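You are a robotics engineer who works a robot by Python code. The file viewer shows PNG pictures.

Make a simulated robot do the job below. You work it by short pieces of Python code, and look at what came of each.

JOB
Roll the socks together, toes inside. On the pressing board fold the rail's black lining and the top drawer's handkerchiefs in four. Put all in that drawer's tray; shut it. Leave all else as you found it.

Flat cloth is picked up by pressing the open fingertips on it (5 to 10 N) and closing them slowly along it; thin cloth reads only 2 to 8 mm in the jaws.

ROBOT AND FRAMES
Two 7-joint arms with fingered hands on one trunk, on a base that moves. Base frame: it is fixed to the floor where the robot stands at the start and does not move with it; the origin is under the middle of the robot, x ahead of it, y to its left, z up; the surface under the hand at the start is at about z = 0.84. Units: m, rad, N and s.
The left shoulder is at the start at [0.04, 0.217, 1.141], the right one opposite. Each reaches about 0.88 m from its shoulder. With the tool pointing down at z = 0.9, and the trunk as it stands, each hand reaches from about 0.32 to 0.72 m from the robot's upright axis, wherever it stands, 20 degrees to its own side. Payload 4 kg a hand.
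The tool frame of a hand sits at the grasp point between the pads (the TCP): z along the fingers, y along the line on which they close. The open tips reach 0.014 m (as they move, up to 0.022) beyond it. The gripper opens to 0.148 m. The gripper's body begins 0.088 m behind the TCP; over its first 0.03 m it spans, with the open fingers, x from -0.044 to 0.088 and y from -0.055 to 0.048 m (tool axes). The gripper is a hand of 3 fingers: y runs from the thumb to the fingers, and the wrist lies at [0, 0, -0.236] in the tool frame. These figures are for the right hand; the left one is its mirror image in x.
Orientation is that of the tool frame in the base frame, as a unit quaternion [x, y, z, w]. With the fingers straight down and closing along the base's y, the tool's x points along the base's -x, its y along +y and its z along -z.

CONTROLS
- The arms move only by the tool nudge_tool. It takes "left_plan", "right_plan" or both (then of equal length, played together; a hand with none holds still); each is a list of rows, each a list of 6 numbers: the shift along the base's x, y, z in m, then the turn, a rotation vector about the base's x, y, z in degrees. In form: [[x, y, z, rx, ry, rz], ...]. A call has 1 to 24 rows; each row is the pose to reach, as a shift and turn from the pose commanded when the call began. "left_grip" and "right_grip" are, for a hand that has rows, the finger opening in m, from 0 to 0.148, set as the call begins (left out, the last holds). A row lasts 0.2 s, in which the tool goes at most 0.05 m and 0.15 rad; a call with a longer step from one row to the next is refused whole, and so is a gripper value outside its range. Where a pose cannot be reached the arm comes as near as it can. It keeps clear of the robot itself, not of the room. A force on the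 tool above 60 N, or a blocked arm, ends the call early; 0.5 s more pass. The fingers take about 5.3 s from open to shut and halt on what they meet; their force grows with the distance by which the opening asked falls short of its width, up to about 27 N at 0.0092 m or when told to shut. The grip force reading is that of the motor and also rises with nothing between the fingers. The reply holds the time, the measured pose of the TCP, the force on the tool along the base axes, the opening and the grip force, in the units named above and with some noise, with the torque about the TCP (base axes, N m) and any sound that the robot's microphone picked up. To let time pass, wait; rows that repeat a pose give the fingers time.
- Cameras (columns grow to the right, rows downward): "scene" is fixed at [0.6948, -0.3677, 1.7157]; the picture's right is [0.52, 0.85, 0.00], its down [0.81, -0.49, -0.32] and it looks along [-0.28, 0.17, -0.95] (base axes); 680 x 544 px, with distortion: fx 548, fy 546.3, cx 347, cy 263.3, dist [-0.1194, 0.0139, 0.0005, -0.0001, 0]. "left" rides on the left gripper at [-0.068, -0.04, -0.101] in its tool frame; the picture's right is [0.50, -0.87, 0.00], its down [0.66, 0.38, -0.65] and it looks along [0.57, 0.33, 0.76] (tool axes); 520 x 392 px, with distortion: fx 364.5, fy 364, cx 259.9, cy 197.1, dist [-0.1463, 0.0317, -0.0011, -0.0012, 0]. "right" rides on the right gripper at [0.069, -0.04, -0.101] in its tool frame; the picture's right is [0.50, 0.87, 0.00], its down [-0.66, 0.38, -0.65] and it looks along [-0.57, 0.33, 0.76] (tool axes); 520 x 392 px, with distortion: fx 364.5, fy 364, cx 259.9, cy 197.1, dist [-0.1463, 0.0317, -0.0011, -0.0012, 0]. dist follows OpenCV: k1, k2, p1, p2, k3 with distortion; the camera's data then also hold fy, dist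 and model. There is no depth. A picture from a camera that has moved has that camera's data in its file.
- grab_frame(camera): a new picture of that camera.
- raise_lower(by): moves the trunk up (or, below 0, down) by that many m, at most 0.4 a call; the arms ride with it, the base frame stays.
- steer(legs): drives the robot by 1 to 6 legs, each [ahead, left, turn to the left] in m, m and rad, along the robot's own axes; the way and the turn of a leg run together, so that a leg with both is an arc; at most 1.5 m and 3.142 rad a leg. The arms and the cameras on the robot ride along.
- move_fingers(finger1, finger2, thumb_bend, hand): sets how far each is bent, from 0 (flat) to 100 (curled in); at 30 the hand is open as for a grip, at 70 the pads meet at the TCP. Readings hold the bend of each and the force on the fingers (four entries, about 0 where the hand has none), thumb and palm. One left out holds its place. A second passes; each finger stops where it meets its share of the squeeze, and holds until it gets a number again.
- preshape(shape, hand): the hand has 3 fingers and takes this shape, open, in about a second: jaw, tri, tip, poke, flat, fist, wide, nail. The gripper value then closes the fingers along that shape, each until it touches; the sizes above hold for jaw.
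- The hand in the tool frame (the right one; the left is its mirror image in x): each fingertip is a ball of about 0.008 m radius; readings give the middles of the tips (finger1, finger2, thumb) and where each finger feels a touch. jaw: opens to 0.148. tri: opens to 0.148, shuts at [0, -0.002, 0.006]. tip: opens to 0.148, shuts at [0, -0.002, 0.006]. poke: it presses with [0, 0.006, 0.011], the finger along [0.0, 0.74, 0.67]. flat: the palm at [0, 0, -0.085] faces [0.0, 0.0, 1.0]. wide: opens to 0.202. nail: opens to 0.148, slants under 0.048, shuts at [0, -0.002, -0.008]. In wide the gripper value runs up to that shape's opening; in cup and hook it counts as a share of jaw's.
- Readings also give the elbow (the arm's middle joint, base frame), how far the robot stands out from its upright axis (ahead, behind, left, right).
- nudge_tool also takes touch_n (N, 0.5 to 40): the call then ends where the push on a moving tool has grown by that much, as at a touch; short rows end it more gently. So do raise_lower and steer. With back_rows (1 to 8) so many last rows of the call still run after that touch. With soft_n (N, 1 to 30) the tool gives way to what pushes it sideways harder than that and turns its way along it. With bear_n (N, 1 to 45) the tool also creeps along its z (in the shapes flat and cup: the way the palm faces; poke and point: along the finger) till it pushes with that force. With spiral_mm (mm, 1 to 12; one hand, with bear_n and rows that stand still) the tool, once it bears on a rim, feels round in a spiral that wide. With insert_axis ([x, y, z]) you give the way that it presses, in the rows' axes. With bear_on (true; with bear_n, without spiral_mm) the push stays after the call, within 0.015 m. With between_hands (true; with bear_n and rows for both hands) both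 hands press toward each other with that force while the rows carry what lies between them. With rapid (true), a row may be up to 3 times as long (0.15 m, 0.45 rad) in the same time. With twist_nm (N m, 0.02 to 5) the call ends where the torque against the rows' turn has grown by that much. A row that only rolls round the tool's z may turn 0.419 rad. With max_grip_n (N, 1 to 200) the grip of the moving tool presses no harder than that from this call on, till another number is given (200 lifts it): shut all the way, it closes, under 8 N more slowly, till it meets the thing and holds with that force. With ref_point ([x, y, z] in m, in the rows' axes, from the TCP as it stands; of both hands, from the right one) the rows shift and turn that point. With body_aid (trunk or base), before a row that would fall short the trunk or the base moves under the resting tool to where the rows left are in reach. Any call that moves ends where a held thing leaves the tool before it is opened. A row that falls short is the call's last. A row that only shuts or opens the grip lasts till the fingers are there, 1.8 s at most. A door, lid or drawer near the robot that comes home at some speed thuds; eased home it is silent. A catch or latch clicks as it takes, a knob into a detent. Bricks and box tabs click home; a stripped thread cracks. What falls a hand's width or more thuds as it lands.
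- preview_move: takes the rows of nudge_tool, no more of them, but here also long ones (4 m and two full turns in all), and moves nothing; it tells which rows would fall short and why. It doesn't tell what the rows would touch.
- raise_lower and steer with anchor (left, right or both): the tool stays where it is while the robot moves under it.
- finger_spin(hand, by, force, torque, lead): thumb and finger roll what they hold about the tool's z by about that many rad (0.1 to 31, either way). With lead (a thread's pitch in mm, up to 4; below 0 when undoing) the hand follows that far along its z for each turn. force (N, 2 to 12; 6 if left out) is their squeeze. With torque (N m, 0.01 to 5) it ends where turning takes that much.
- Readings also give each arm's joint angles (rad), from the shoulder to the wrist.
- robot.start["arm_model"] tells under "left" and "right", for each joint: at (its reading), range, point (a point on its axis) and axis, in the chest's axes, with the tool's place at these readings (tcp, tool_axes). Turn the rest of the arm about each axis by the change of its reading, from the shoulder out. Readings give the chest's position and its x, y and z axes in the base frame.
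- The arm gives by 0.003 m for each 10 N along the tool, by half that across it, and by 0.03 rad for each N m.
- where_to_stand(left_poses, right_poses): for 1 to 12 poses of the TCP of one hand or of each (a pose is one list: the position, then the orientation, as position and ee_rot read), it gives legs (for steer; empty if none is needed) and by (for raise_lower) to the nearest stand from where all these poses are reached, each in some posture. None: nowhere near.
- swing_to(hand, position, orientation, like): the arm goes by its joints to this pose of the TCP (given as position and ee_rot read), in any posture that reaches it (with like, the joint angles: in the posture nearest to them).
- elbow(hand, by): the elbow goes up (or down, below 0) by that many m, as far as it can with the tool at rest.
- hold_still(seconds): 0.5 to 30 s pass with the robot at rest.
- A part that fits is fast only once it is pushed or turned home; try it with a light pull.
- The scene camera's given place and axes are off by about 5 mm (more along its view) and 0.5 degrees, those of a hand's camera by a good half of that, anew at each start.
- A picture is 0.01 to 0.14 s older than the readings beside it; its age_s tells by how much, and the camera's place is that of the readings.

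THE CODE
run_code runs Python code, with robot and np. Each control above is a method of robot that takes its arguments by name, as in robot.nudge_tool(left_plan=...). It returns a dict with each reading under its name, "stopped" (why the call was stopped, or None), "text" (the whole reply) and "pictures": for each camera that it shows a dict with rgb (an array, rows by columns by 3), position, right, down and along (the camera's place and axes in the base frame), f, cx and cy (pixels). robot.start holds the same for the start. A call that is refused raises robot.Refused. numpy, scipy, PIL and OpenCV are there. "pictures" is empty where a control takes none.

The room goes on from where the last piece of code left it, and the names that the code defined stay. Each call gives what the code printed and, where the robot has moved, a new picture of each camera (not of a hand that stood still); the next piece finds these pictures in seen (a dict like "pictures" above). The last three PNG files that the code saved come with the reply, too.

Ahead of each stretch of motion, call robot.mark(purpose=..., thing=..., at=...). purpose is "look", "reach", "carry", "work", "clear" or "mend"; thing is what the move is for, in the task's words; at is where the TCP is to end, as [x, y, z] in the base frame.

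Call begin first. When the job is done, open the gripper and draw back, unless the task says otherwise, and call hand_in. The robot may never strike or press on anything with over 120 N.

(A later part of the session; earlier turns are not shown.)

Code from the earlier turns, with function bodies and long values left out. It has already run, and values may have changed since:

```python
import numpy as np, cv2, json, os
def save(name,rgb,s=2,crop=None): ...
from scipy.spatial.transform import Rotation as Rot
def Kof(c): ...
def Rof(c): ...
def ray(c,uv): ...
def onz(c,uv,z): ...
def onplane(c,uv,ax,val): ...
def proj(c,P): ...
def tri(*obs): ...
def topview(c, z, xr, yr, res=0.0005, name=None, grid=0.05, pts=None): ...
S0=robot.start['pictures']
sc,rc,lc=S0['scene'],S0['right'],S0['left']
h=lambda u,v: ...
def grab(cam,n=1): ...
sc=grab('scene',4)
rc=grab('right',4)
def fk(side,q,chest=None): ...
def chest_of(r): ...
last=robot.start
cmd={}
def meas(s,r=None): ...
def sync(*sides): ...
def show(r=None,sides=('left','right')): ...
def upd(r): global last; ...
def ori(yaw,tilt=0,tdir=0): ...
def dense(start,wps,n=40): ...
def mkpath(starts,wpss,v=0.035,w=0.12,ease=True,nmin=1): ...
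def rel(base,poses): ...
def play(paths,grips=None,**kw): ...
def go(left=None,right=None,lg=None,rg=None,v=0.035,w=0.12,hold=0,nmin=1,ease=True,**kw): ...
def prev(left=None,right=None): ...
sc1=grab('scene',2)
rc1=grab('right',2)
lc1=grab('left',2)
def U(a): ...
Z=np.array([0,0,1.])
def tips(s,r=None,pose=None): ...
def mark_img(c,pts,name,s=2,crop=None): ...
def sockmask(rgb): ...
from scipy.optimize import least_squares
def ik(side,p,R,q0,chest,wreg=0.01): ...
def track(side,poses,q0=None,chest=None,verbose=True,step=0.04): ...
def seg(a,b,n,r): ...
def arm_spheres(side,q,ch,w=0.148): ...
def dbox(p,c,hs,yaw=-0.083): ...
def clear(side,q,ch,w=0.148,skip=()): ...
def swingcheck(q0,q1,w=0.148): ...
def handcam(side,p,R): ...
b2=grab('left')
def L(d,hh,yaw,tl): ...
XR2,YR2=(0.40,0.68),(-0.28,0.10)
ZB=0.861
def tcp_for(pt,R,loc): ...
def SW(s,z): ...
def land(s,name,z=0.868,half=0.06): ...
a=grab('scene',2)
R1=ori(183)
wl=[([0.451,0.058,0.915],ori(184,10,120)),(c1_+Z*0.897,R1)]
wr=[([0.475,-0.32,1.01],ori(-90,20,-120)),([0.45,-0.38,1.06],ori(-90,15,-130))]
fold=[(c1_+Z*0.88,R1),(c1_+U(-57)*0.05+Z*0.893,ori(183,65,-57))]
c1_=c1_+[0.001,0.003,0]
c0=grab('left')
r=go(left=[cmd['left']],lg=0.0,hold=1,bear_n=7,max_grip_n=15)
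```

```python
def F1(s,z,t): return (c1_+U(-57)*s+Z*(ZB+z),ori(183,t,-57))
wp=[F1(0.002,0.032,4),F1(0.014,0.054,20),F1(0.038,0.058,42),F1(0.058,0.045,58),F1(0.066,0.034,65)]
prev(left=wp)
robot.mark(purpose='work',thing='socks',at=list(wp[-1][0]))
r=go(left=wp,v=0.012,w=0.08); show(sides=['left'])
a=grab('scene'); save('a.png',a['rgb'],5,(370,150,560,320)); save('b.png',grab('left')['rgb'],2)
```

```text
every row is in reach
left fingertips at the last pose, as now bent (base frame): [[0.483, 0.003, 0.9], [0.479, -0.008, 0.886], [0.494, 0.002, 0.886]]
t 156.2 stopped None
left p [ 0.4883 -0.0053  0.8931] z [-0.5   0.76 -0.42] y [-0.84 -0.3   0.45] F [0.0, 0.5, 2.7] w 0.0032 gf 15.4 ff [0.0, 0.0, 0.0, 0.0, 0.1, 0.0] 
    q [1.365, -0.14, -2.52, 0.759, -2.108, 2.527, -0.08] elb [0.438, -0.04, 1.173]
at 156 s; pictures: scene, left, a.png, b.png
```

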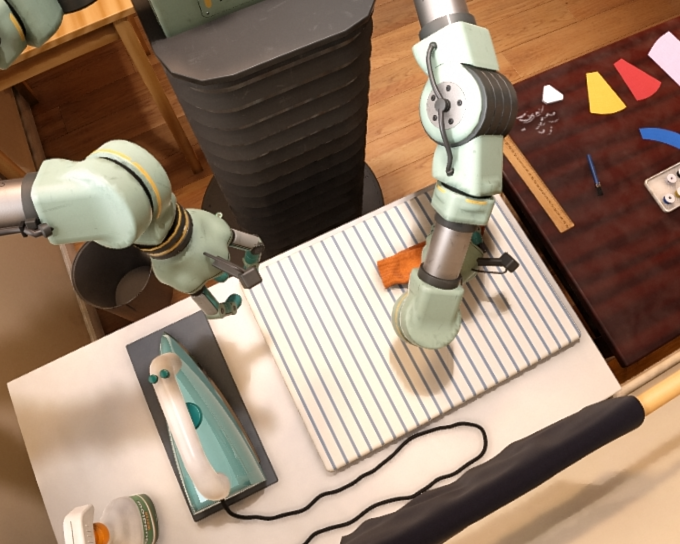

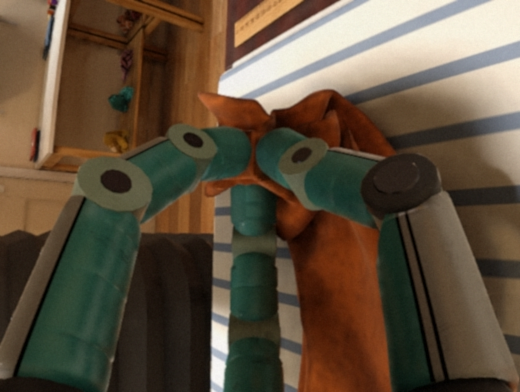

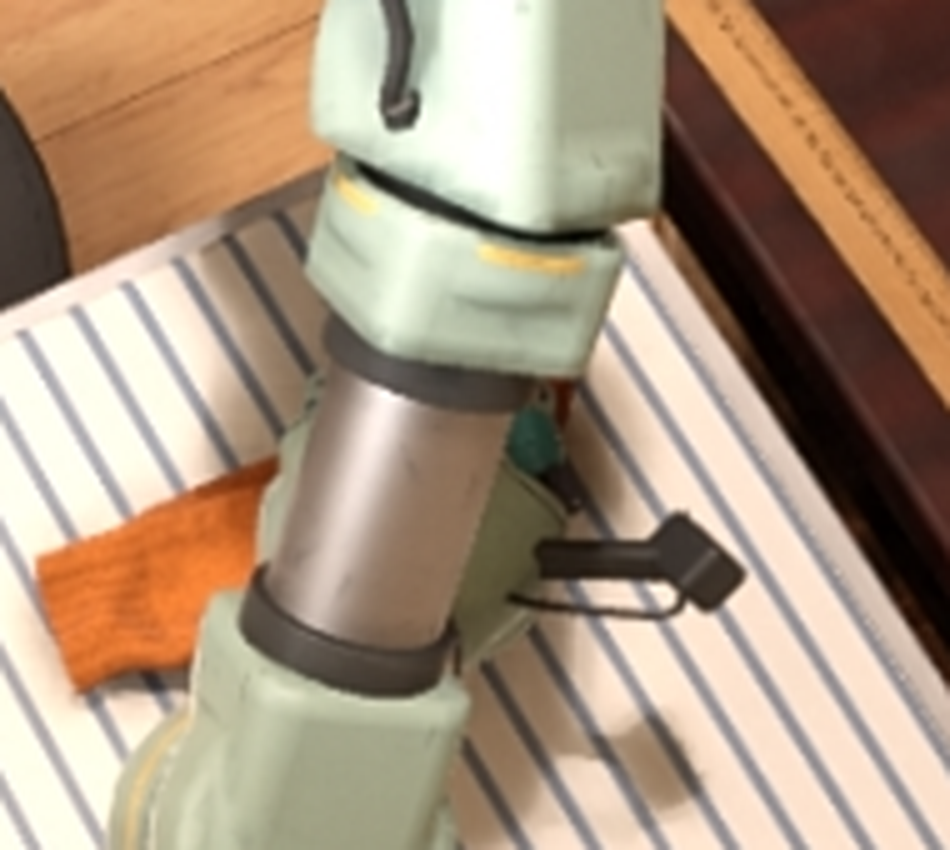

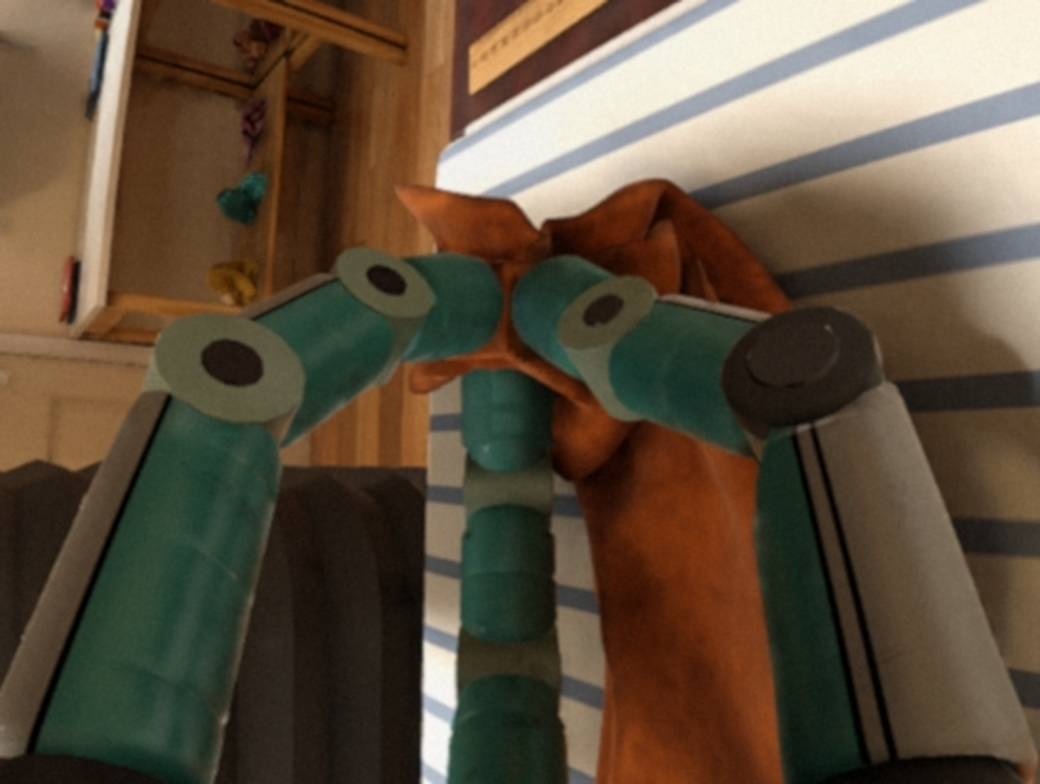

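```python
robot.mark(purpose='work',thing='socks',at=list(F1(0.03,0.075,0)[0]))
r=go(left=[F1(0.068,0.038,64)],lg=0.032,nmin=3,hold=2)
c0=grab('left')
r=go(left=[F1(0.088,0.046,58),F1(0.085,0.07,35),F1(0.04,0.078,-15)],v=0.02,w=0.12); sync('left'); show(sides=['left'])
a=grab('scene'); topview(a,0.880,XR2,YR2,0.00035,'top.png',grid=0.02); save('a.png',c0['rgb'],2); save('b.png',grab('left')['rgb'],2)
```

```text
t 160.8 stopped None
left p [0.4734 0.0179 0.9369] z [ 0.13 -0.22 -0.97] y [-0.99 -0.06 -0.12] F [0.2, -0.2, 0.8] w 0.0335 gf 0.1 ff [0.0, 0.1, 0.0, 0.1, 0.1, 0.0] 
    q [1.216, 0.993, -1.496, 2.199, -2.365, 1.489, 0.923] elb [0.333, 0.328, 1.194]
at 161 s; pictures: scene, left, top.png, a.png, b.png
```

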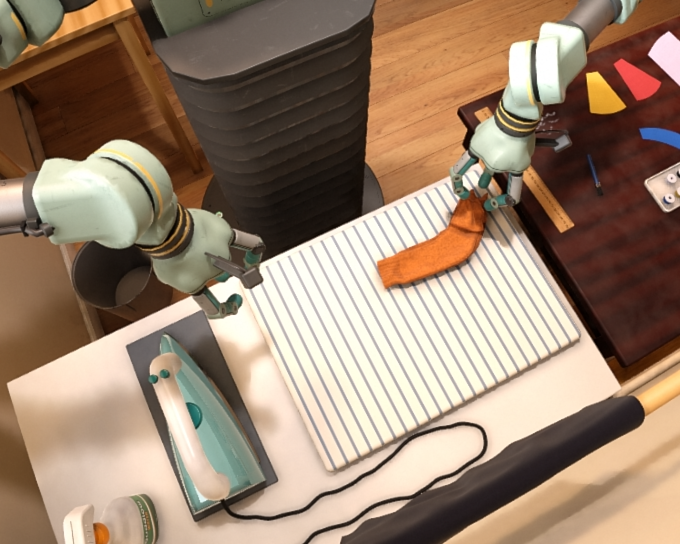

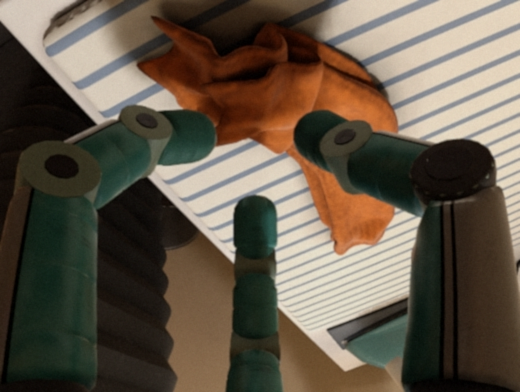

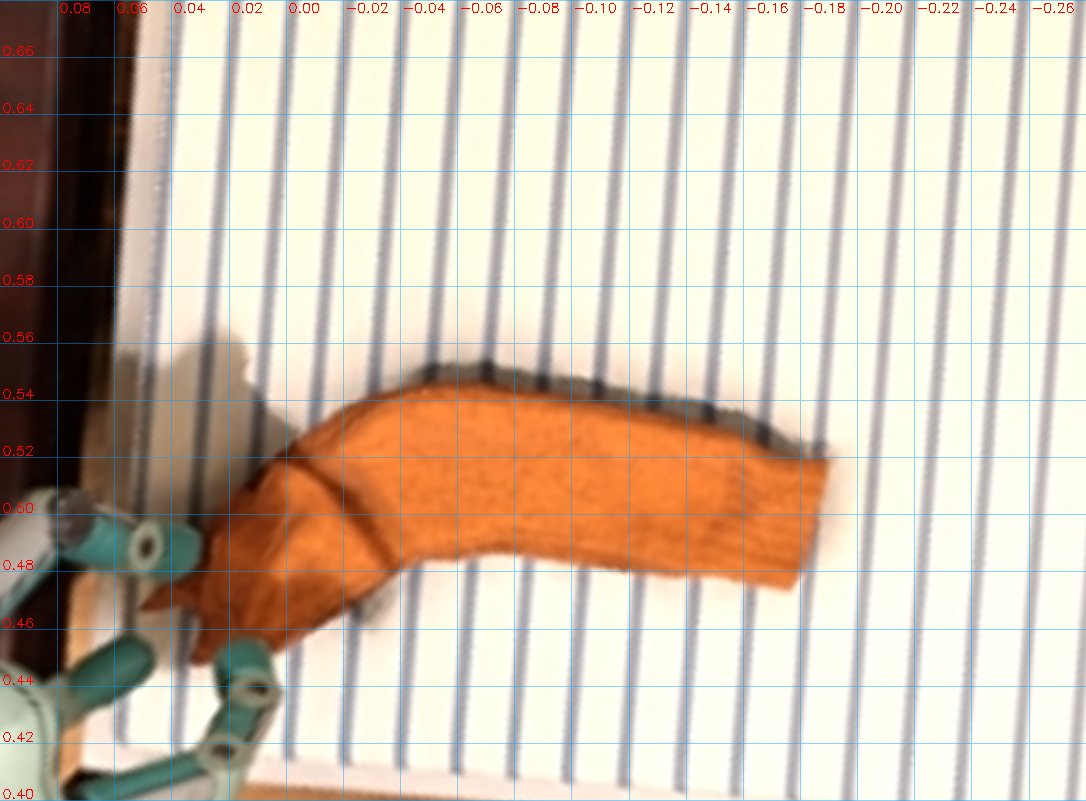

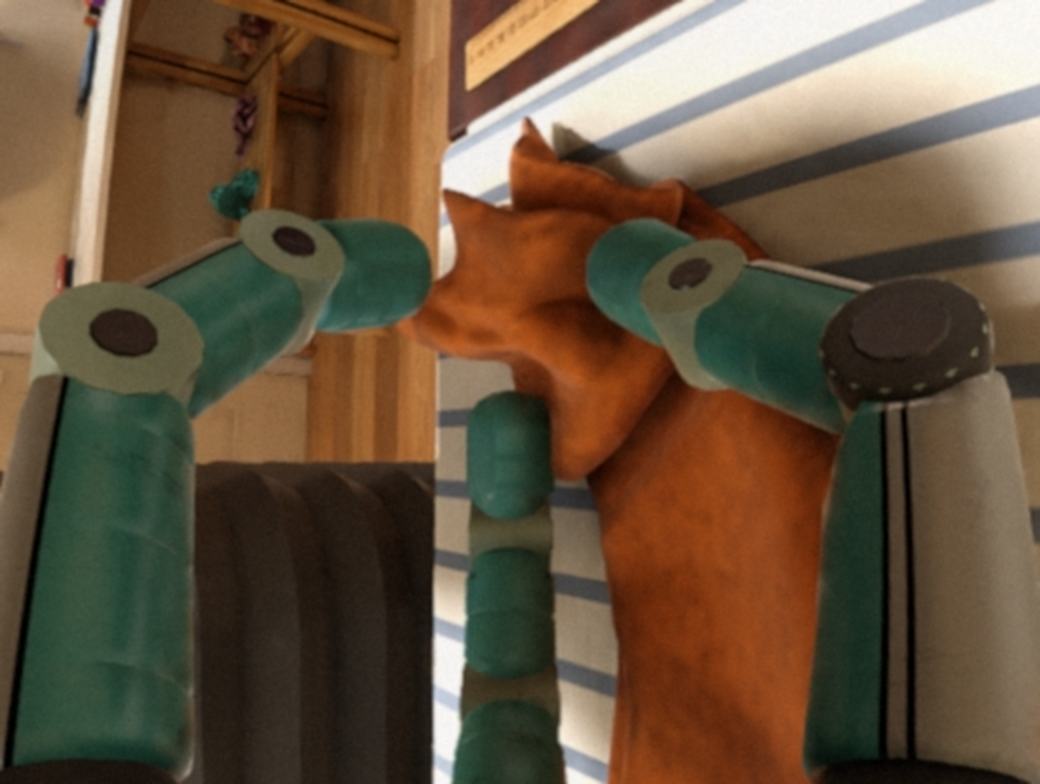

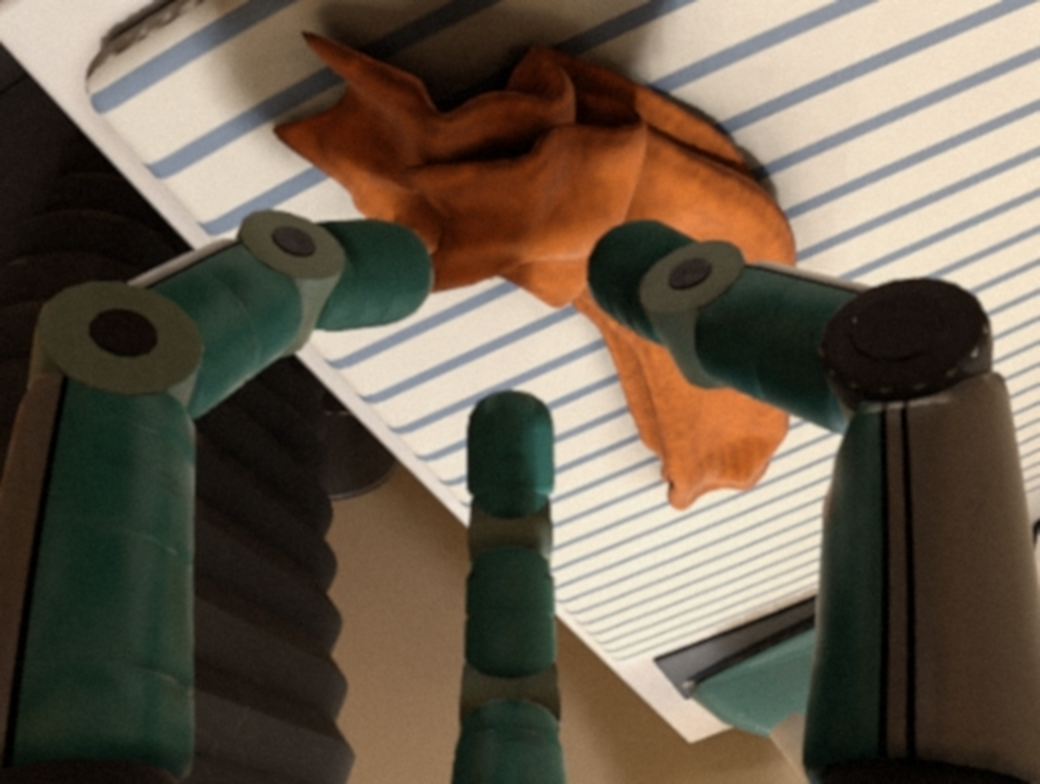

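```python
b=grab('left',3); a=grab('scene',3)
save('a.png',a['rgb'],9,(430,160,530,260)); save('b.png',b['rgb'],5,(110,0,370,190))
def sp(x,y,z): return proj(a,[x,y,z])[0]
print(tri((a,sp(0.468,0.051,0.88)),(b,h(304,33))))
print(tri((a,sp(0.448,0.033,0.88)),(b,h(275,130))))
print(tri((a,sp(0.520,-0.002,0.88)),(b,h(643,125))))
print(tri((a,sp(0.48,-0.037,0.88)),(b,h(565,305))))
```

```text
(array([0.462 , 0.0601, 0.8621]), [0.0011, 0.0011])
(array([0.4408, 0.0438, 0.8578]), [0.0006, 0.0006])
(array([0.5176, 0.0023, 0.8702]), [0.0004, 0.0004])
(array([ 0.4783, -0.0351,  0.8753]), [0.0005, 0.0005])
at 161 s; pictures: a.png, b.png
```

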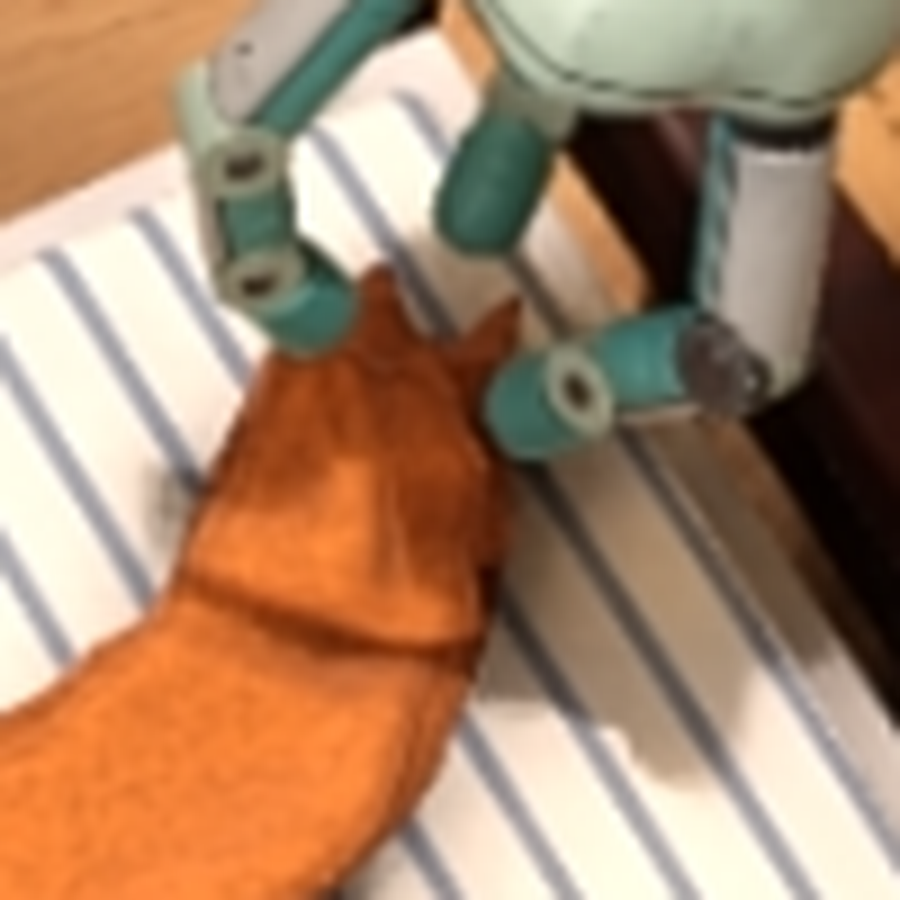

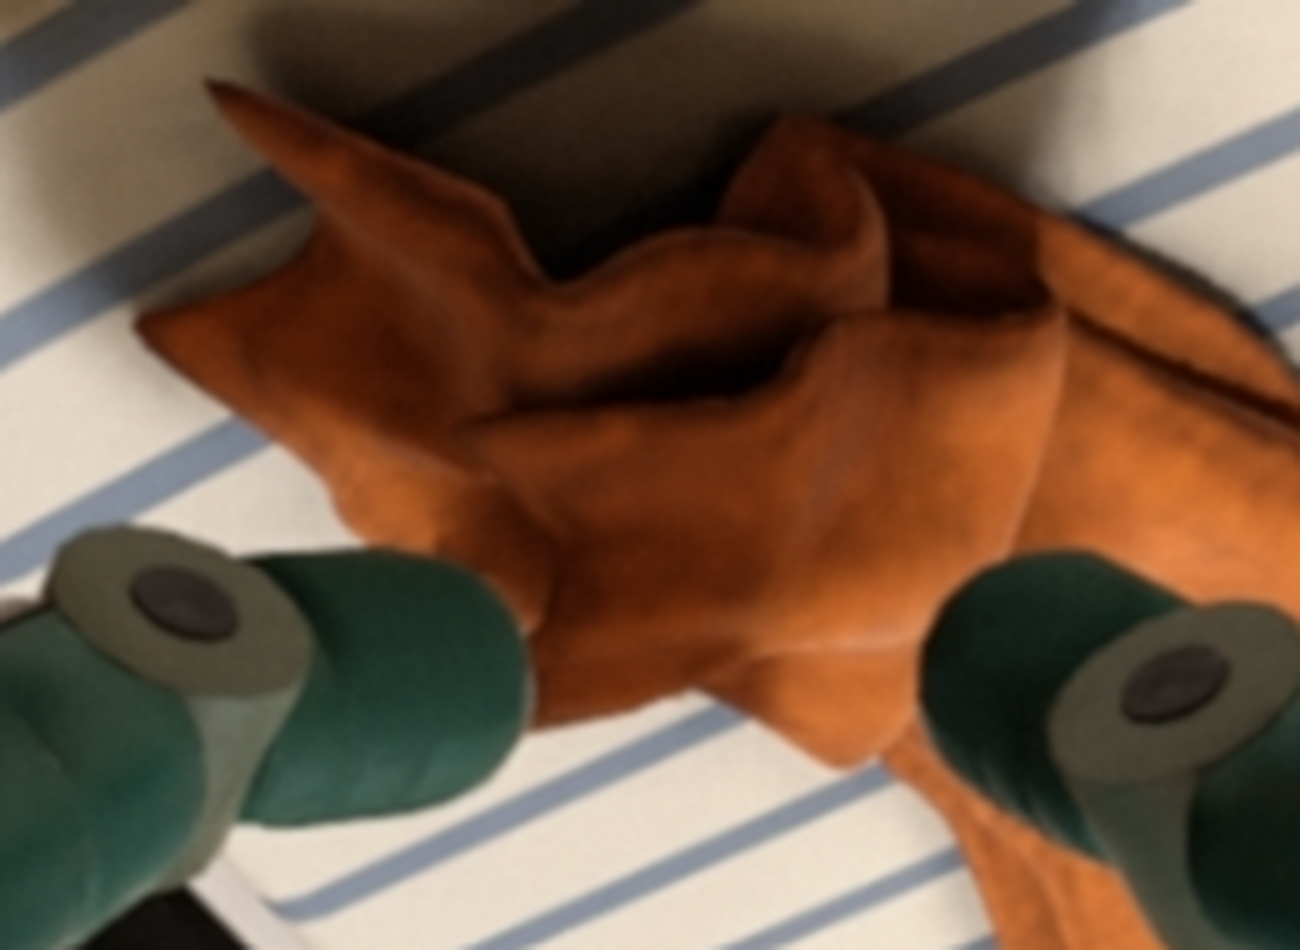

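```python
from scipy.ndimage import map_coordinates, gaussian_filter
RAW=[]   # (name, camera dict)
for nm,cc_ in [('scene',sc),('scene',sc1),('right',rc),('right',rc1),('left',lc),('left',lc1),('left',b2),('left',b),('left',c0)]: RAW.append((nm,cc_))
RAW.append(('right',grab('right',2)))
def corr(c,d):
    c=dict(c); M=Rof(c); c['position']=np.array(c['position'])+M.T@d[:3]; M2=Rot.from_rotvec(d[3:]).as_matrix()@M
    c['right'],c['down'],c['along']=M2; return c
TH=np.radians(-4.8)
def stripe_pts(c):
    g=c['rgb'].astype(float); s=gaussian_filter(g[...,0],0.7); br=(g[...,2]+1)/(g[...,0]+1); br=gaussian_filter(br,0.7)
    res=0.0004; out=[]
    m=np.array([np.cos(TH),np.sin(TH),0]); n=np.array([-np.sin(TH),np.cos(TH),0])
    for a_ in np.arange(0.425,0.725,0.012):
        t=np.arange(-0.345,0.112,res); P=m*a_+np.outer(t,n)+Z*ZB; uv=proj(c,P)
        ok=(uv[:,0]>3)&(uv[:,1]>3)&(uv[:,0]<g.shape[1]-4)&(uv[:,1]<g.shape[0]-4)
        v=map_coordinates(br,[uv[:,1],uv[:,0]],order=1); R_=map_coordinates(s,[uv[:,1],uv[:,0]],order=1); G_=map_coordinates(g[...,1],[uv[:,1],uv[:,0]],order=1)
        for i in range(20,len(t)-20):
            if not ok[i-20:i+20].all(): continue
            w=R_[i-20:i+21]
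            if R_[i]>w.min()+1e-9: continue
            e0,e1=w[:4].mean(),w[-4:].mean()
            if abs(e0-e1)>0.1*e0 or R_[i]>0.86*min(e0,e1) or min(e0,e1)<110: continue
            if not(0.6<v[i-18]<1.1 and 0.6<v[i+18]<1.1 and v[i]>v[i-18]+0.05 and G_[i]<1.25*R_[i]): continue
            if np.linalg.norm(uv[i+20]-uv[i-20])<5: continue
            ww=np.clip(min(e0,e1)*0.97-w,0,None); k=(ww*np.arange(-20,21)).sum()/ww.sum()
            out.append((proj(c,m*a_+n*(t[i]+k*res)+Z*ZB)[0],t[i]+k*res))
    return out
SP=[stripe_pts(c) for _,c in RAW]
for (nm,c),s in zip(RAW,SP):
    t=np.array([x[1] for x in s]); 
    if len(t): 
        per=np.linspace(0.019,0.021,400); z=np.exp(2j*np.pi*t[None]/per[:,None]).mean(1); k=np.abs(z).argmax(); z2=np.exp(2j*np.pi*t/0.02).mean()
        print(nm,len(t),round(per[k],5),round(abs(z[k]),2),'phase@20mm',round(np.angle(z2)/2/np.pi*20,1),round(abs(z2),2))
```

```text
scene 129 0.02006 1.0 phase@20mm 2.0 0.98
scene 154 0.02007 1.0 phase@20mm 2.3 0.99
right 281 0.01995 0.98 phase@20mm 7.6 0.98
right 147 0.02008 0.98 phase@20mm 6.8 0.98
left 4 0.01998 1.0 phase@20mm 7.8 1.0
left 105 0.01996 1.0 phase@20mm 7.5 1.0
left 78 0.01989 0.99 phase@20mm 7.6 0.98
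left 77 0.01996 1.0 phase@20mm 8.1 1.0
left 2 0.0203 1.0 phase@20mm 7.7 0.96
right 57 0.01963 1.0 phase@20mm 4.1 0.96
at 161 s; pictures: none, as the robot has not moved
```

```python
IDX={'scene':0,'left':6,'right':12}
def rays(c,uvs):
    p=cv2.undistortPointsIter(np.array(uvs,float).reshape(-1,1,2),Kof(c),np.array(c['dist'],float),None,None,(3,100,1e-9))[:,0]
    return np.c_[p,np.ones(len(p))]
SD=[(nm,c,rays(c,[x[0] for x in s]),np.array([x[1] for x in s])) for (nm,c),s in zip(RAW,SP) if len(s)>10]
FE=[[('scene',sc,h(688,840)),('right',rc,h(327,479)),('right',rc1,(308,278))],
    [('scene',sc,h(860,408)),('left',lc,h(738,18)),('left',lc1,(194,168))],
    [('scene',sc,h(802,413)),('left',lc,h(878,13)),('left',lc1,(248,160)),('right',rc,h(906,381))],
    [('scene',sc,h(706,501)),('right',rc,h(743,333)),('left',lc1,(344,72))],
    [('scene',sc,h(656,533)),('right',rc,h(666,297)),('left',lc1,(403,36))],
    [('scene',sc,h(328,747)),('right',rc1,(236,229))],[('scene',sc,h(407,620)),('right',rc1,(350,73))],
    [('scene',sc,h(1241,776)),('right',rc,h(645,706))],[('scene',sc,h(916,220)),('left',lc,h(487,385))]]
# fingertip balls seen by the hand cameras at the start pose (tool coordinates -> pixel), opening 0.046
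TIP={'left':([[-0.0257,0.0148,0.0056],[0.0259,0.015,0.0058],[0.0002,-0.0311,0.0058]],[h(349,262),h(512,457),h(672,258)]),
     'right':([[0.0262,0.015,0.006],[-0.0262,0.015,0.006],[0,-0.0305,0.006]],[h(673,272),h(516,464),h(355,274)])}
def resid(x):
    out=[]; th=TH+x[18]; n=np.array([-np.sin(th),np.cos(th),0])
    for nm,c,rr,t in SD:
        k=corr(c,x[IDX[nm]:IDX[nm]+6]); d=rr@Rof(k); o=k['position']; P=o+d*((ZB-o[2])/d[:,2])[:,None]
        idx=np.round((t-(0.002 if nm=='scene' else 0.007))/0.02)
        out.append(((P-[0.57,0,0])@n+0.57*(-np.sin(TH))-(idx*0.02+x[19]))/0.0007/np.sqrt(len(t)/25))
    for f in FE:
        obs=[(corr(c,x[IDX[nm]:IDX[nm]+6]),uv) for nm,c,uv in f]; P=tri(*obs)[0]
        for c,uv in obs: out.append((proj(c,P)[0]-uv)/1.2)
    for s in TIP:
        p0,R0=meas(s,robot.start); k=corr(S0[s],x[IDX[s]:IDX[s]+6]); out.append((proj(k,R0.apply(TIP[s][0])+p0)-np.array(TIP[s][1])).ravel()/3.0)
    pr=np.r_[[0.004,0.004,0.008],[0.007]*3,([0.002]*3+[0.004]*3)*2]; out.append(x[:18]/pr)
    return np.concatenate(out)
x0=np.zeros(20); x0[19]=0.007
s_=least_squares(resid,x0,loss='soft_l1',x_scale=0.001); X=s_.x
print(X.round(4),np.sqrt((resid(X)**2).mean()),np.sqrt((resid(x0)**2).mean()))
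CAL={k:X[i:i+6] for k,i in IDX.items()}
_grab_raw=grab
FR=[]
def grab(cam,n=1):
    c=corr(_grab_raw(cam,n),CAL[cam]); FR.append((cam,last['time'],c)); return c
for f in FE: print(tri(*[(corr(c,CAL[nm]),uv) for nm,c,uv in f]))
ac,bc=corr(a,CAL['scene']),corr(b,CAL['left'])
print('spikes',tri((ac,(430+518/9,160+298/9)),(bc,h(304,33))),tri((ac,(430+382/9,160+266/9)),(bc,h(275,130))))
print('pleat',tri((ac,sp(0.520,-0.002,0.88)),(bc,h(643,125))),tri((ac,sp(0.48,-0.037,0.88)),(bc,h(565,305))))
print('board dir',np.degrees(TH+X[18]))
```

```text
[ 0.0033 -0.0012  0.0046 -0.0012 -0.0007  0.0037  0.0022  0.0002 -0.0003  0.0003  0.0009  0.0015  0.0011 -0.0001 -0.0054 -0.0051  0.0002  0.0026  0.0059
  0.0068] 0.18796071480276433 1.6815118696999256
(array([ 0.6578, -0.3452,  0.8642]), [0.0002, 0.0004, 0.0005])
(array([ 0.4293, -0.0369,  0.8681]), [0.0002, 0.0003, 0.0002])
(array([ 0.4082, -0.0832,  0.8677]), [0.0015, 0.0002, 0.0003, 0.0016])
(array([ 0.4333, -0.1927,  0.8671]), [0.0001, 0.0001, 0.0002])
(array([ 0.4358, -0.2428,  0.8683]), [0.0009, 0.0005, 0.0007])
(array([ 0.4896, -0.5224,  0.9882]), [0.0001, 0.0001])
(array([ 0.3867, -0.4528,  0.839 ]), [0.0004, 0.0004])
(array([0.8509, 0.0597, 0.8407]), [0.0001, 0.0001])
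(array([0.2339, 0.1929, 0.7315]), [0.0, 0.0])
spikes (array([0.4636, 0.0607, 0.8681]), [0.0001, 0.0001]) (array([0.4431, 0.0446, 0.8628]), [0.0, 0.0])
pleat (array([0.5181, 0.0043, 0.8752]), [0.0002, 0.0002]) (array([ 0.4795, -0.0328,  0.8796]), [0.0004, 0.0004])
board dir -4.463733973425903
at 161 s; pictures: none, as the robot has not moved
```

```python
topview(ac,0.875,(0.42,0.54),(-0.05,0.09),0.0002,'a.png',grid=0.02); topview(bc,0.875,(0.42,0.54),(-0.05,0.09),0.0002,'b.png',grid=0.02)
for yaw in (243,123):
    poses=[([0.465,0.03,0.88],ori(yaw)),([0.475,0.015,0.95],ori(yaw,10,-57)),([0.50,-0.03,0.90],ori(yaw,55,-57))]
    track('left',poses)
```

```text
[0.46 0.03 0.88] err 0.000 0.0 q [ 1.08  0.83 -1.44  2.03 -2.55  1.82  1.8 ] elb [0.36 0.29 1.15] wr [0.46 0.03 1.12]
[0.48 0.02 0.95] err 0.000 0.0 q [ 1.32  0.7  -1.52  1.96 -2.45  2.11  1.72] elb [0.41 0.24 1.2 ] wr [ 0.5  -0.02  1.18]
[ 0.5  -0.03  0.9 ] err 0.000 0.0 q [ 1.38 -0.05 -2.2   0.86 -2.33  2.53  1.06] elb [ 0.45 -0.01  1.18] wr [ 0.61 -0.19  1.04]
[0.46 0.03 0.88] err 0.000 0.0 q [ 1.37  0.81 -1.84  2.03 -2.33  1.51 -0.07] elb [0.38 0.28 1.21] wr [0.46 0.03 1.12]
[0.48 0.02 0.95] err 0.000 0.0 q [ 1.56  0.67 -1.86  1.96 -2.17  1.77 -0.17] elb [0.42 0.24 1.26] wr [ 0.5  -0.02  1.18]
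[ 0.5  -0.03  0.9 ] err 0.000 0.0 q [ 1.44 -0.1  -2.39  0.86 -2.01  2.35 -0.93] elb [ 0.45 -0.03  1.2 ] wr [ 0.61 -0.19  1.04]
at 161 s; pictures: a.png, b.png
```

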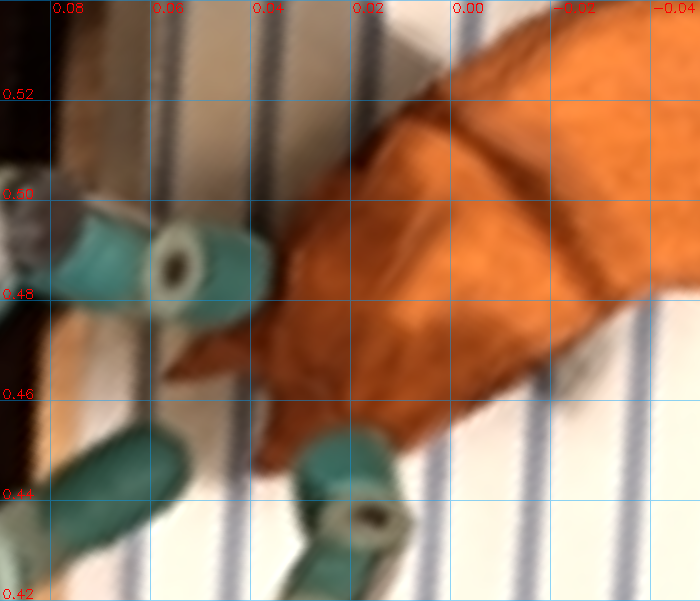

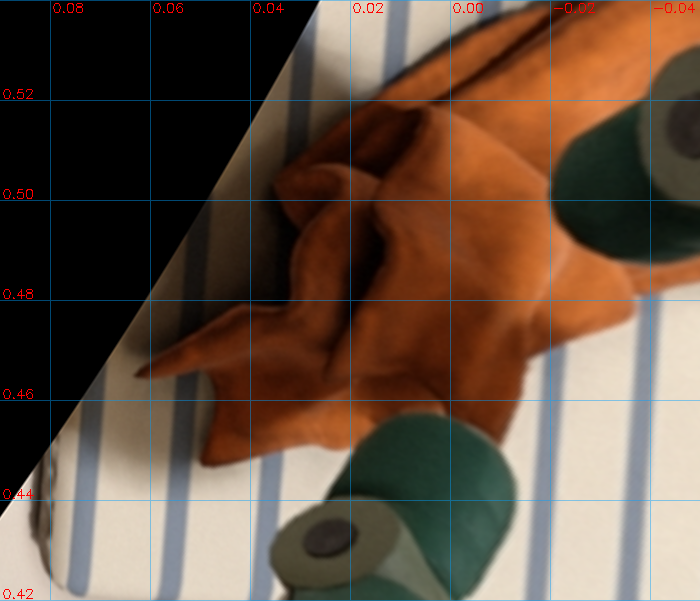

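```python
d0=np.array([0.466,0.026,0.]); Rd=ori(180)
robot.mark(purpose='mend',thing='socks',at=list(d0+U(108)*0.052+Z*0.88))
r=go(left=[(d0+Z*0.915,ori(181,3,120)),(d0+Z*0.895,Rd)],lg=0.012,v=0.01,nmin=5)
r=go(left=[(d0+Z*0.876,Rd)],v=0.004,touch_n=3); show(sides=['left'])
c0=grab('left'); z=cmd['left'][0][2]-0.0005
r=go(left=[(d0+U(112)*0.03+Z*z,Rd),(d0+U(108)*0.052+Z*z,ori(174))],v=0.009); show(sides=['left'])
r=go(left=[(d0+U(108)*0.054+Z*0.905,ori(174,3,110)),([0.43,0.125,0.905],ori(172,32,112))],v=0.015,lg=0.036); sync('left'); show(sides=['left'])
a=grab('scene',2); b=grab('left',2); topview(a,0.870,(0.40,0.60),(-0.20,0.14),0.0003,'top.png',grid=0.02); save('a.png',c0['rgb'],2); save('b.png',b['rgb'],2)
```

```text
STOP: stopped in row 6 (left hand): the held thing left the tool; the commanded pose is now the measured one
STOP: stopped in row 7 (left hand): the force on the tool changed by as much as was asked; the commanded pose now lies on the row's line, as far along as the tool got
t 164.8 stopped stopped in row 7 (left hand): the force on the tool changed by as much as was asked; the commanded pose now lies on the row's line, as far along as the tool got
left p [0.4662 0.026  0.8801] z [ 0.   -0.01 -1.  ] y [-1. -0. -0.] F [-0.2, -0.5, 2.6] w 0.0115 gf 0.0 ff [0.0, 0.1, 0.0, 0.0, 0.0, 0.0] 
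    q [1.232, 0.834, -1.646, 2.044, -2.431, 1.651, 0.841] elb [0.37, 0.285, 1.179]
t 167.7 stopped None
left p [0.4512 0.0745 0.8795] z [-0.  0. -1.] y [-0.99  0.1   0.  ] F [-0.7, 0.3, 2.4] w 0.0115 gf 0.0 ff [0.0, 0.0, 0.1, 0.1, 0.1, 0.0] 
    q [1.237, 0.963, -1.677, 2.094, -2.416, 1.609, 0.682] elb [0.3399, 0.321, 1.191]
t 170.6 stopped None
left p [0.4306 0.1235 0.9046] z [ 0.2  -0.49 -0.85] y [-0.96  0.07 -0.27] F [0.7, 0.0, 0.4] w 0.0349 gf 0.0 ff [0.0, 0.0, 0.0, 0.0, 0.1, 0.0] 
    q [0.956, 1.436, -1.497, 2.129, -1.864, 0.763, 0.332] elb [0.193, 0.408, 1.226]
at 171 s; pictures: scene, left, top.png, a.png, b.png
```

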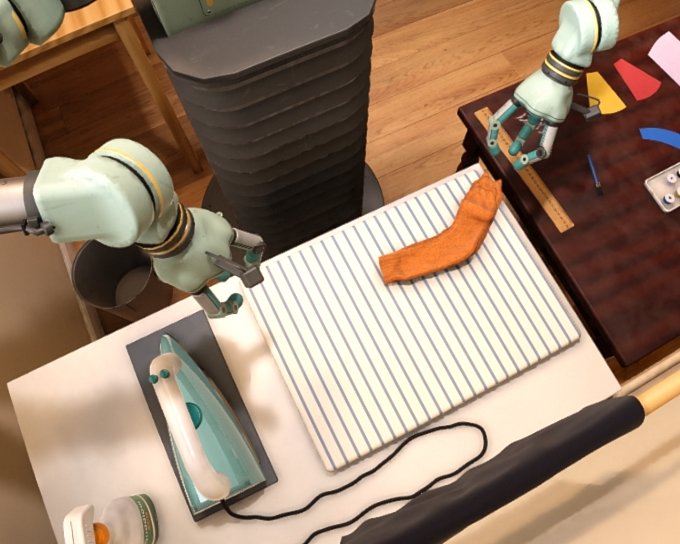

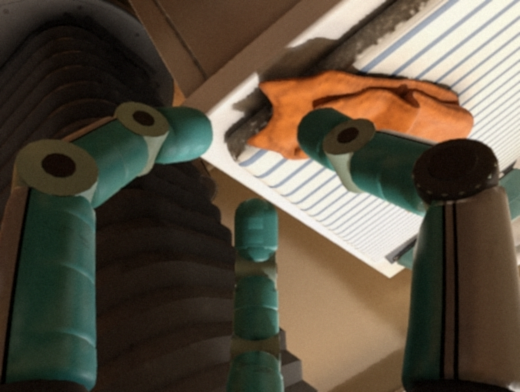

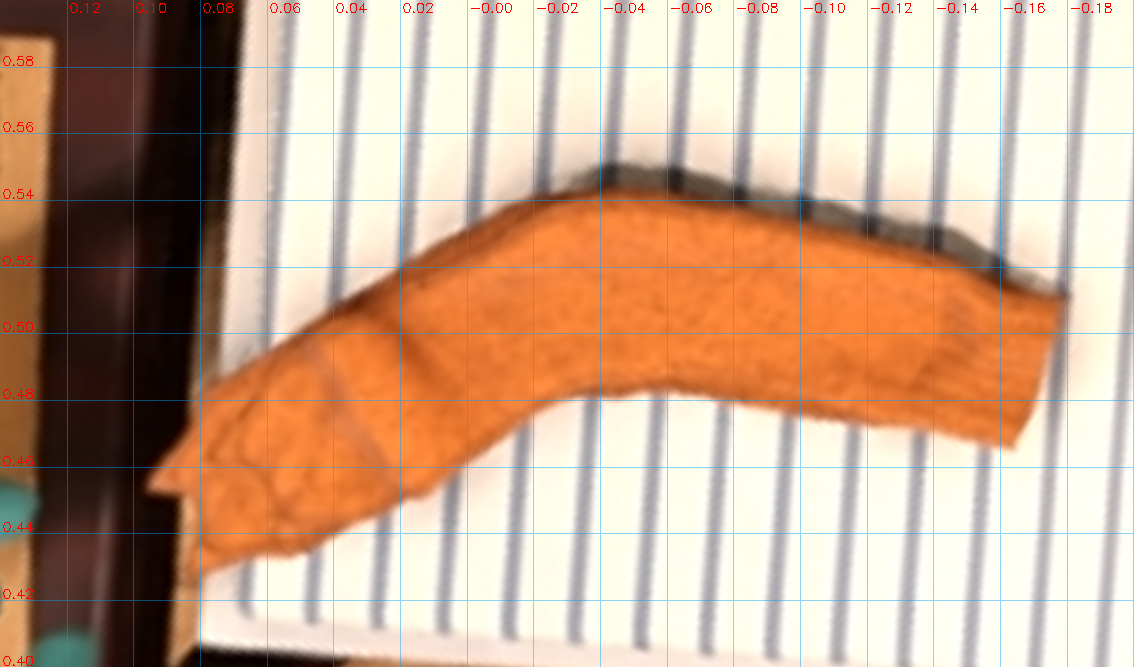

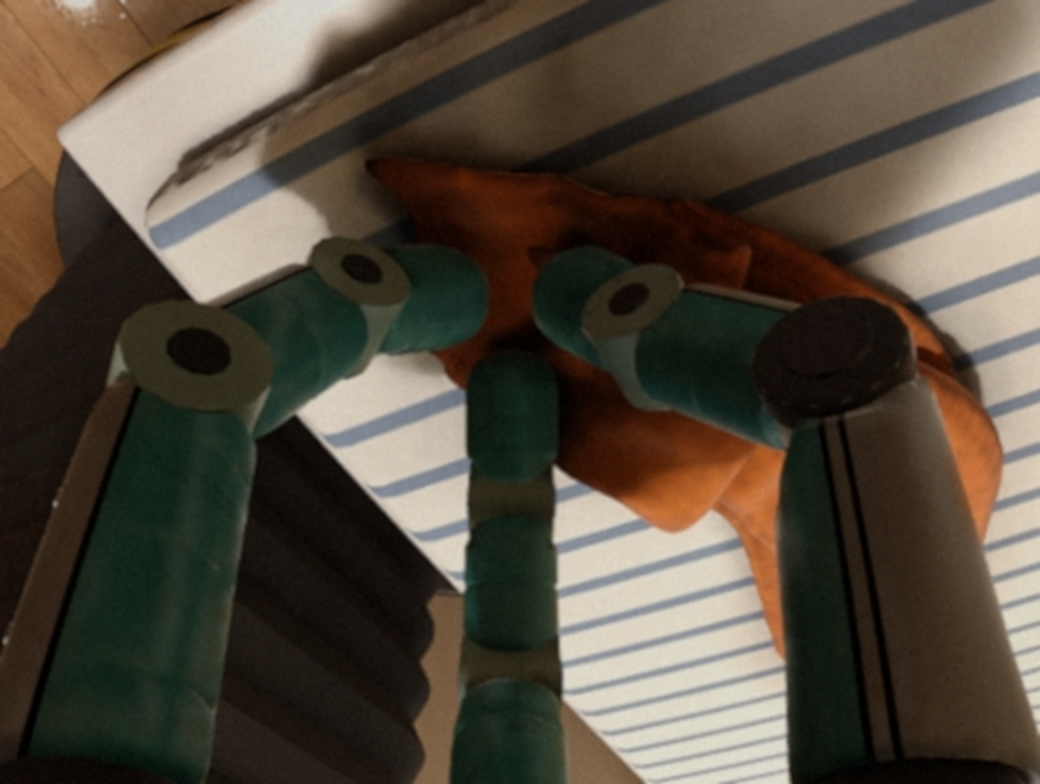

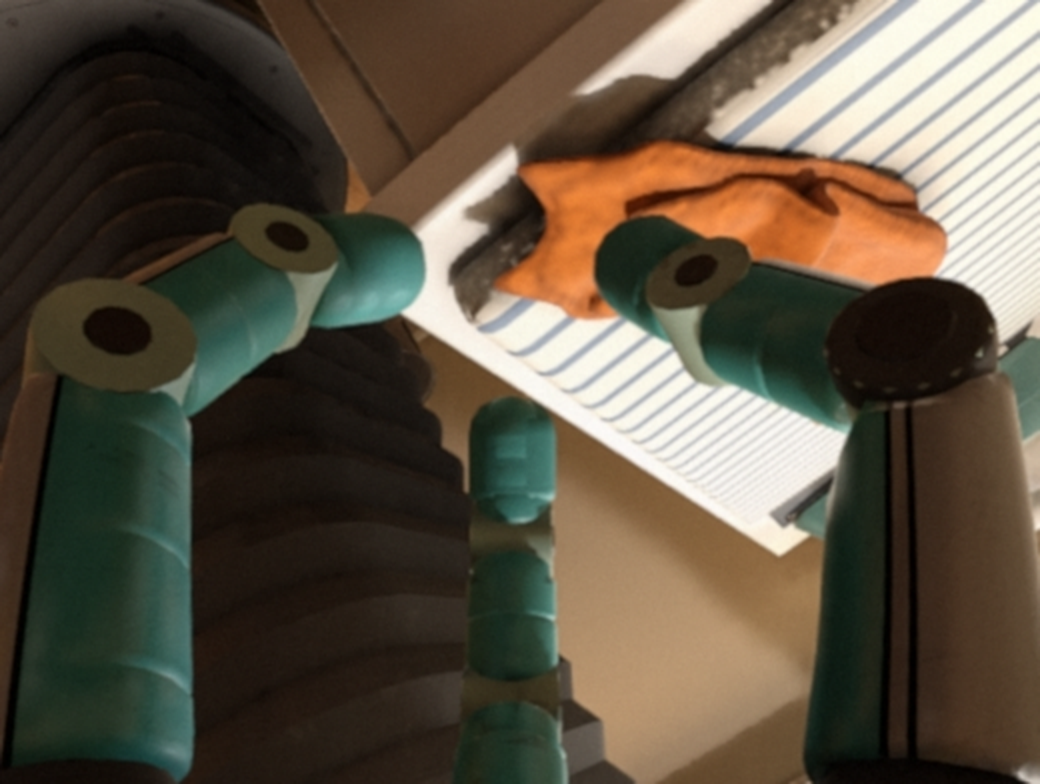

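```python
save('a.png',b['rgb'],7,(200,50,380,180)); save('b.png',a['rgb'],12,(455,155,525,225))
def spc(x,y,z=0.87): return proj(a,[x,y,z])[0]
print('outer spike',tri((a,spc(0.4535,0.0965)),(b,h(519,167))))
print('inner spike',tri((a,spc(0.428,0.084)),(b,h(495,286))))
print('notch',tri((a,spc(0.443,0.084)),(b,h(545,220))))
print('A spike',tri((a,spc(0.462,0.077)),(b,h(628,203))))
print('edge',[onz(b,h(*uv),z) for uv,z in [((700,140),0.858),((830,35),0.858),((640,110),0.841),((760,10),0.841),((412,228),0.841),((680,0),0.841)]])
```

```text
outer spike (array([0.4503, 0.1043, 0.8557]), [0.0008, 0.0008])
inner spike (array([0.4264, 0.0875, 0.8634]), [0.0004, 0.0004])
notch (array([0.4435, 0.0889, 0.8605]), [0.0032, 0.0032])
A spike (array([0.4626, 0.0794, 0.8656]), [0.0017, 0.0017])
edge [array([0.4884, 0.0695, 0.858 ]), array([0.5301, 0.0671, 0.858 ]), array([0.4824, 0.0737, 0.841 ]), array([0.5225, 0.0719, 0.841 ]), array([0.42  , 0.0993, 0.841 ]), array([0.5047, 0.094 , 0.841 ])]
at 171 s; pictures: a.png, b.png
```

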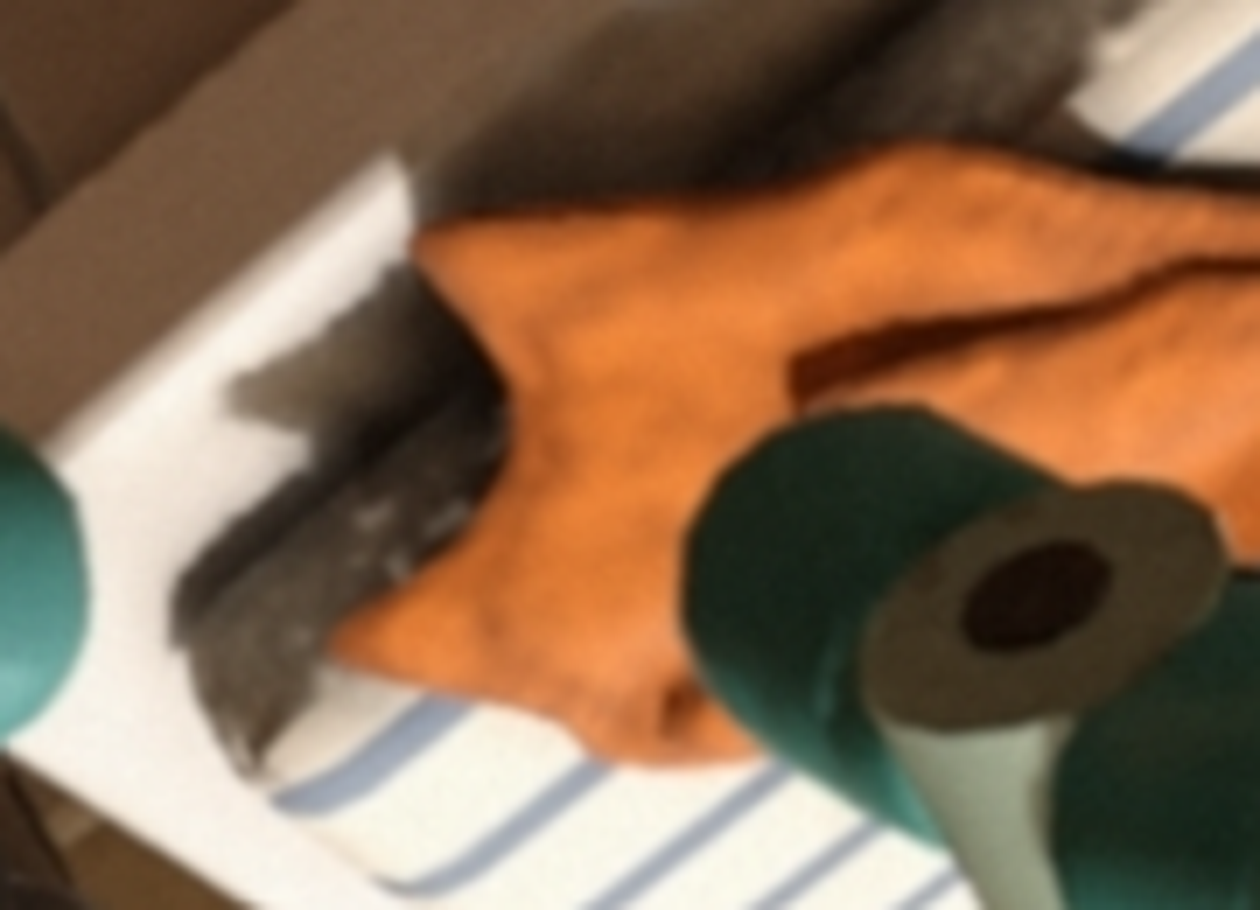

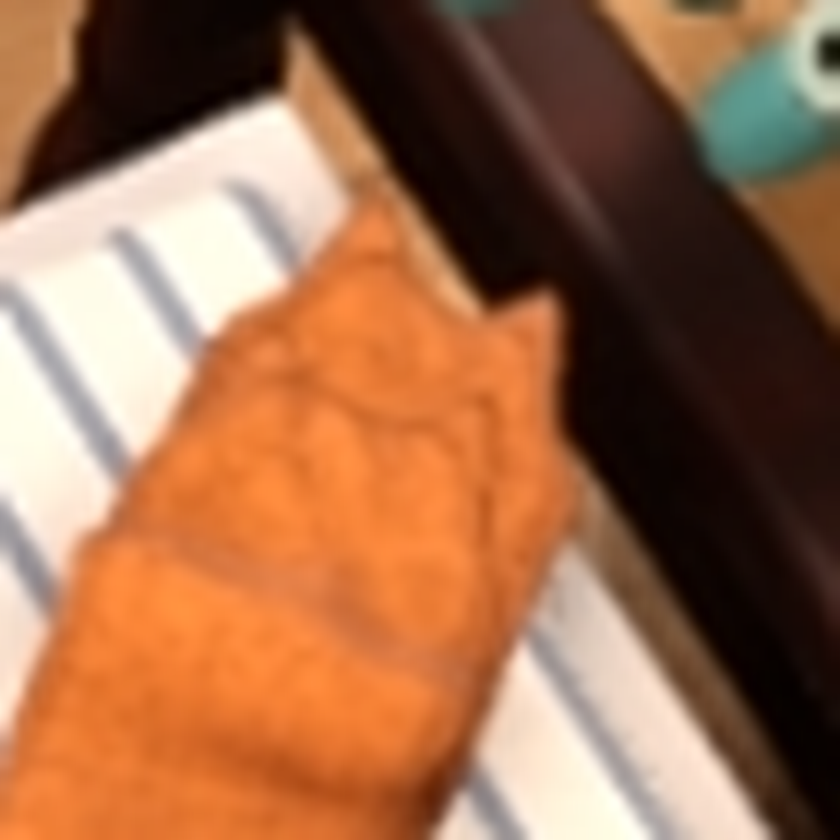

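```python
robot.mark(purpose='reach',thing='socks',at=[0.458,0.068,0.873])
r=upd(robot.move_fingers(finger1=58,finger2=67,thumb_bend=67,hand='left')); ft=np.array(r['left_fingertips']); print(ft)
Re=ori(172,40,112)
def E(pt): return (tcp_for(pt,Re,ft[0]),Re)
u=U(112); e0=np.array([0.451,0.0862,0.8512])
wp=[E(e0+u*0.04+Z*0.012),E(e0+u*0.032-Z*0.006),E(e0+u*0.02-Z*0.0005),E(e0)]
for w in wp: print(w[0],tips('left',pose=w).round(4).tolist())
prev(left=wp)
```

```text
[[-0.0275  0.0158  0.0055]
 [ 0.0123  0.0071  0.0058]
 [-0.0004 -0.0139  0.0066]]
[0.4437 0.104  0.8878] [[0.436, 0.1233, 0.8632], [0.4358, 0.0909, 0.8879], [0.4586, 0.1, 0.887]]
[0.4467 0.0966 0.8698] [[0.439, 0.1159, 0.8452], [0.4388, 0.0835, 0.8699], [0.4616, 0.0926, 0.869]]
[0.4512 0.0855 0.8753] [[0.4435, 0.1047, 0.8507], [0.4433, 0.0724, 0.8754], [0.4661, 0.0814, 0.8745]]
[0.4587 0.0669 0.8758] [[0.451, 0.0862, 0.8512], [0.4507, 0.0538, 0.8759], [0.4735, 0.0629, 0.875]]
every row is in reach
left fingertips at the last pose, as now bent (base frame): [[0.452, 0.086, 0.851], [0.452, 0.054, 0.876], [0.473, 0.063, 0.876]]
at 172 s; pictures: scene, left
```

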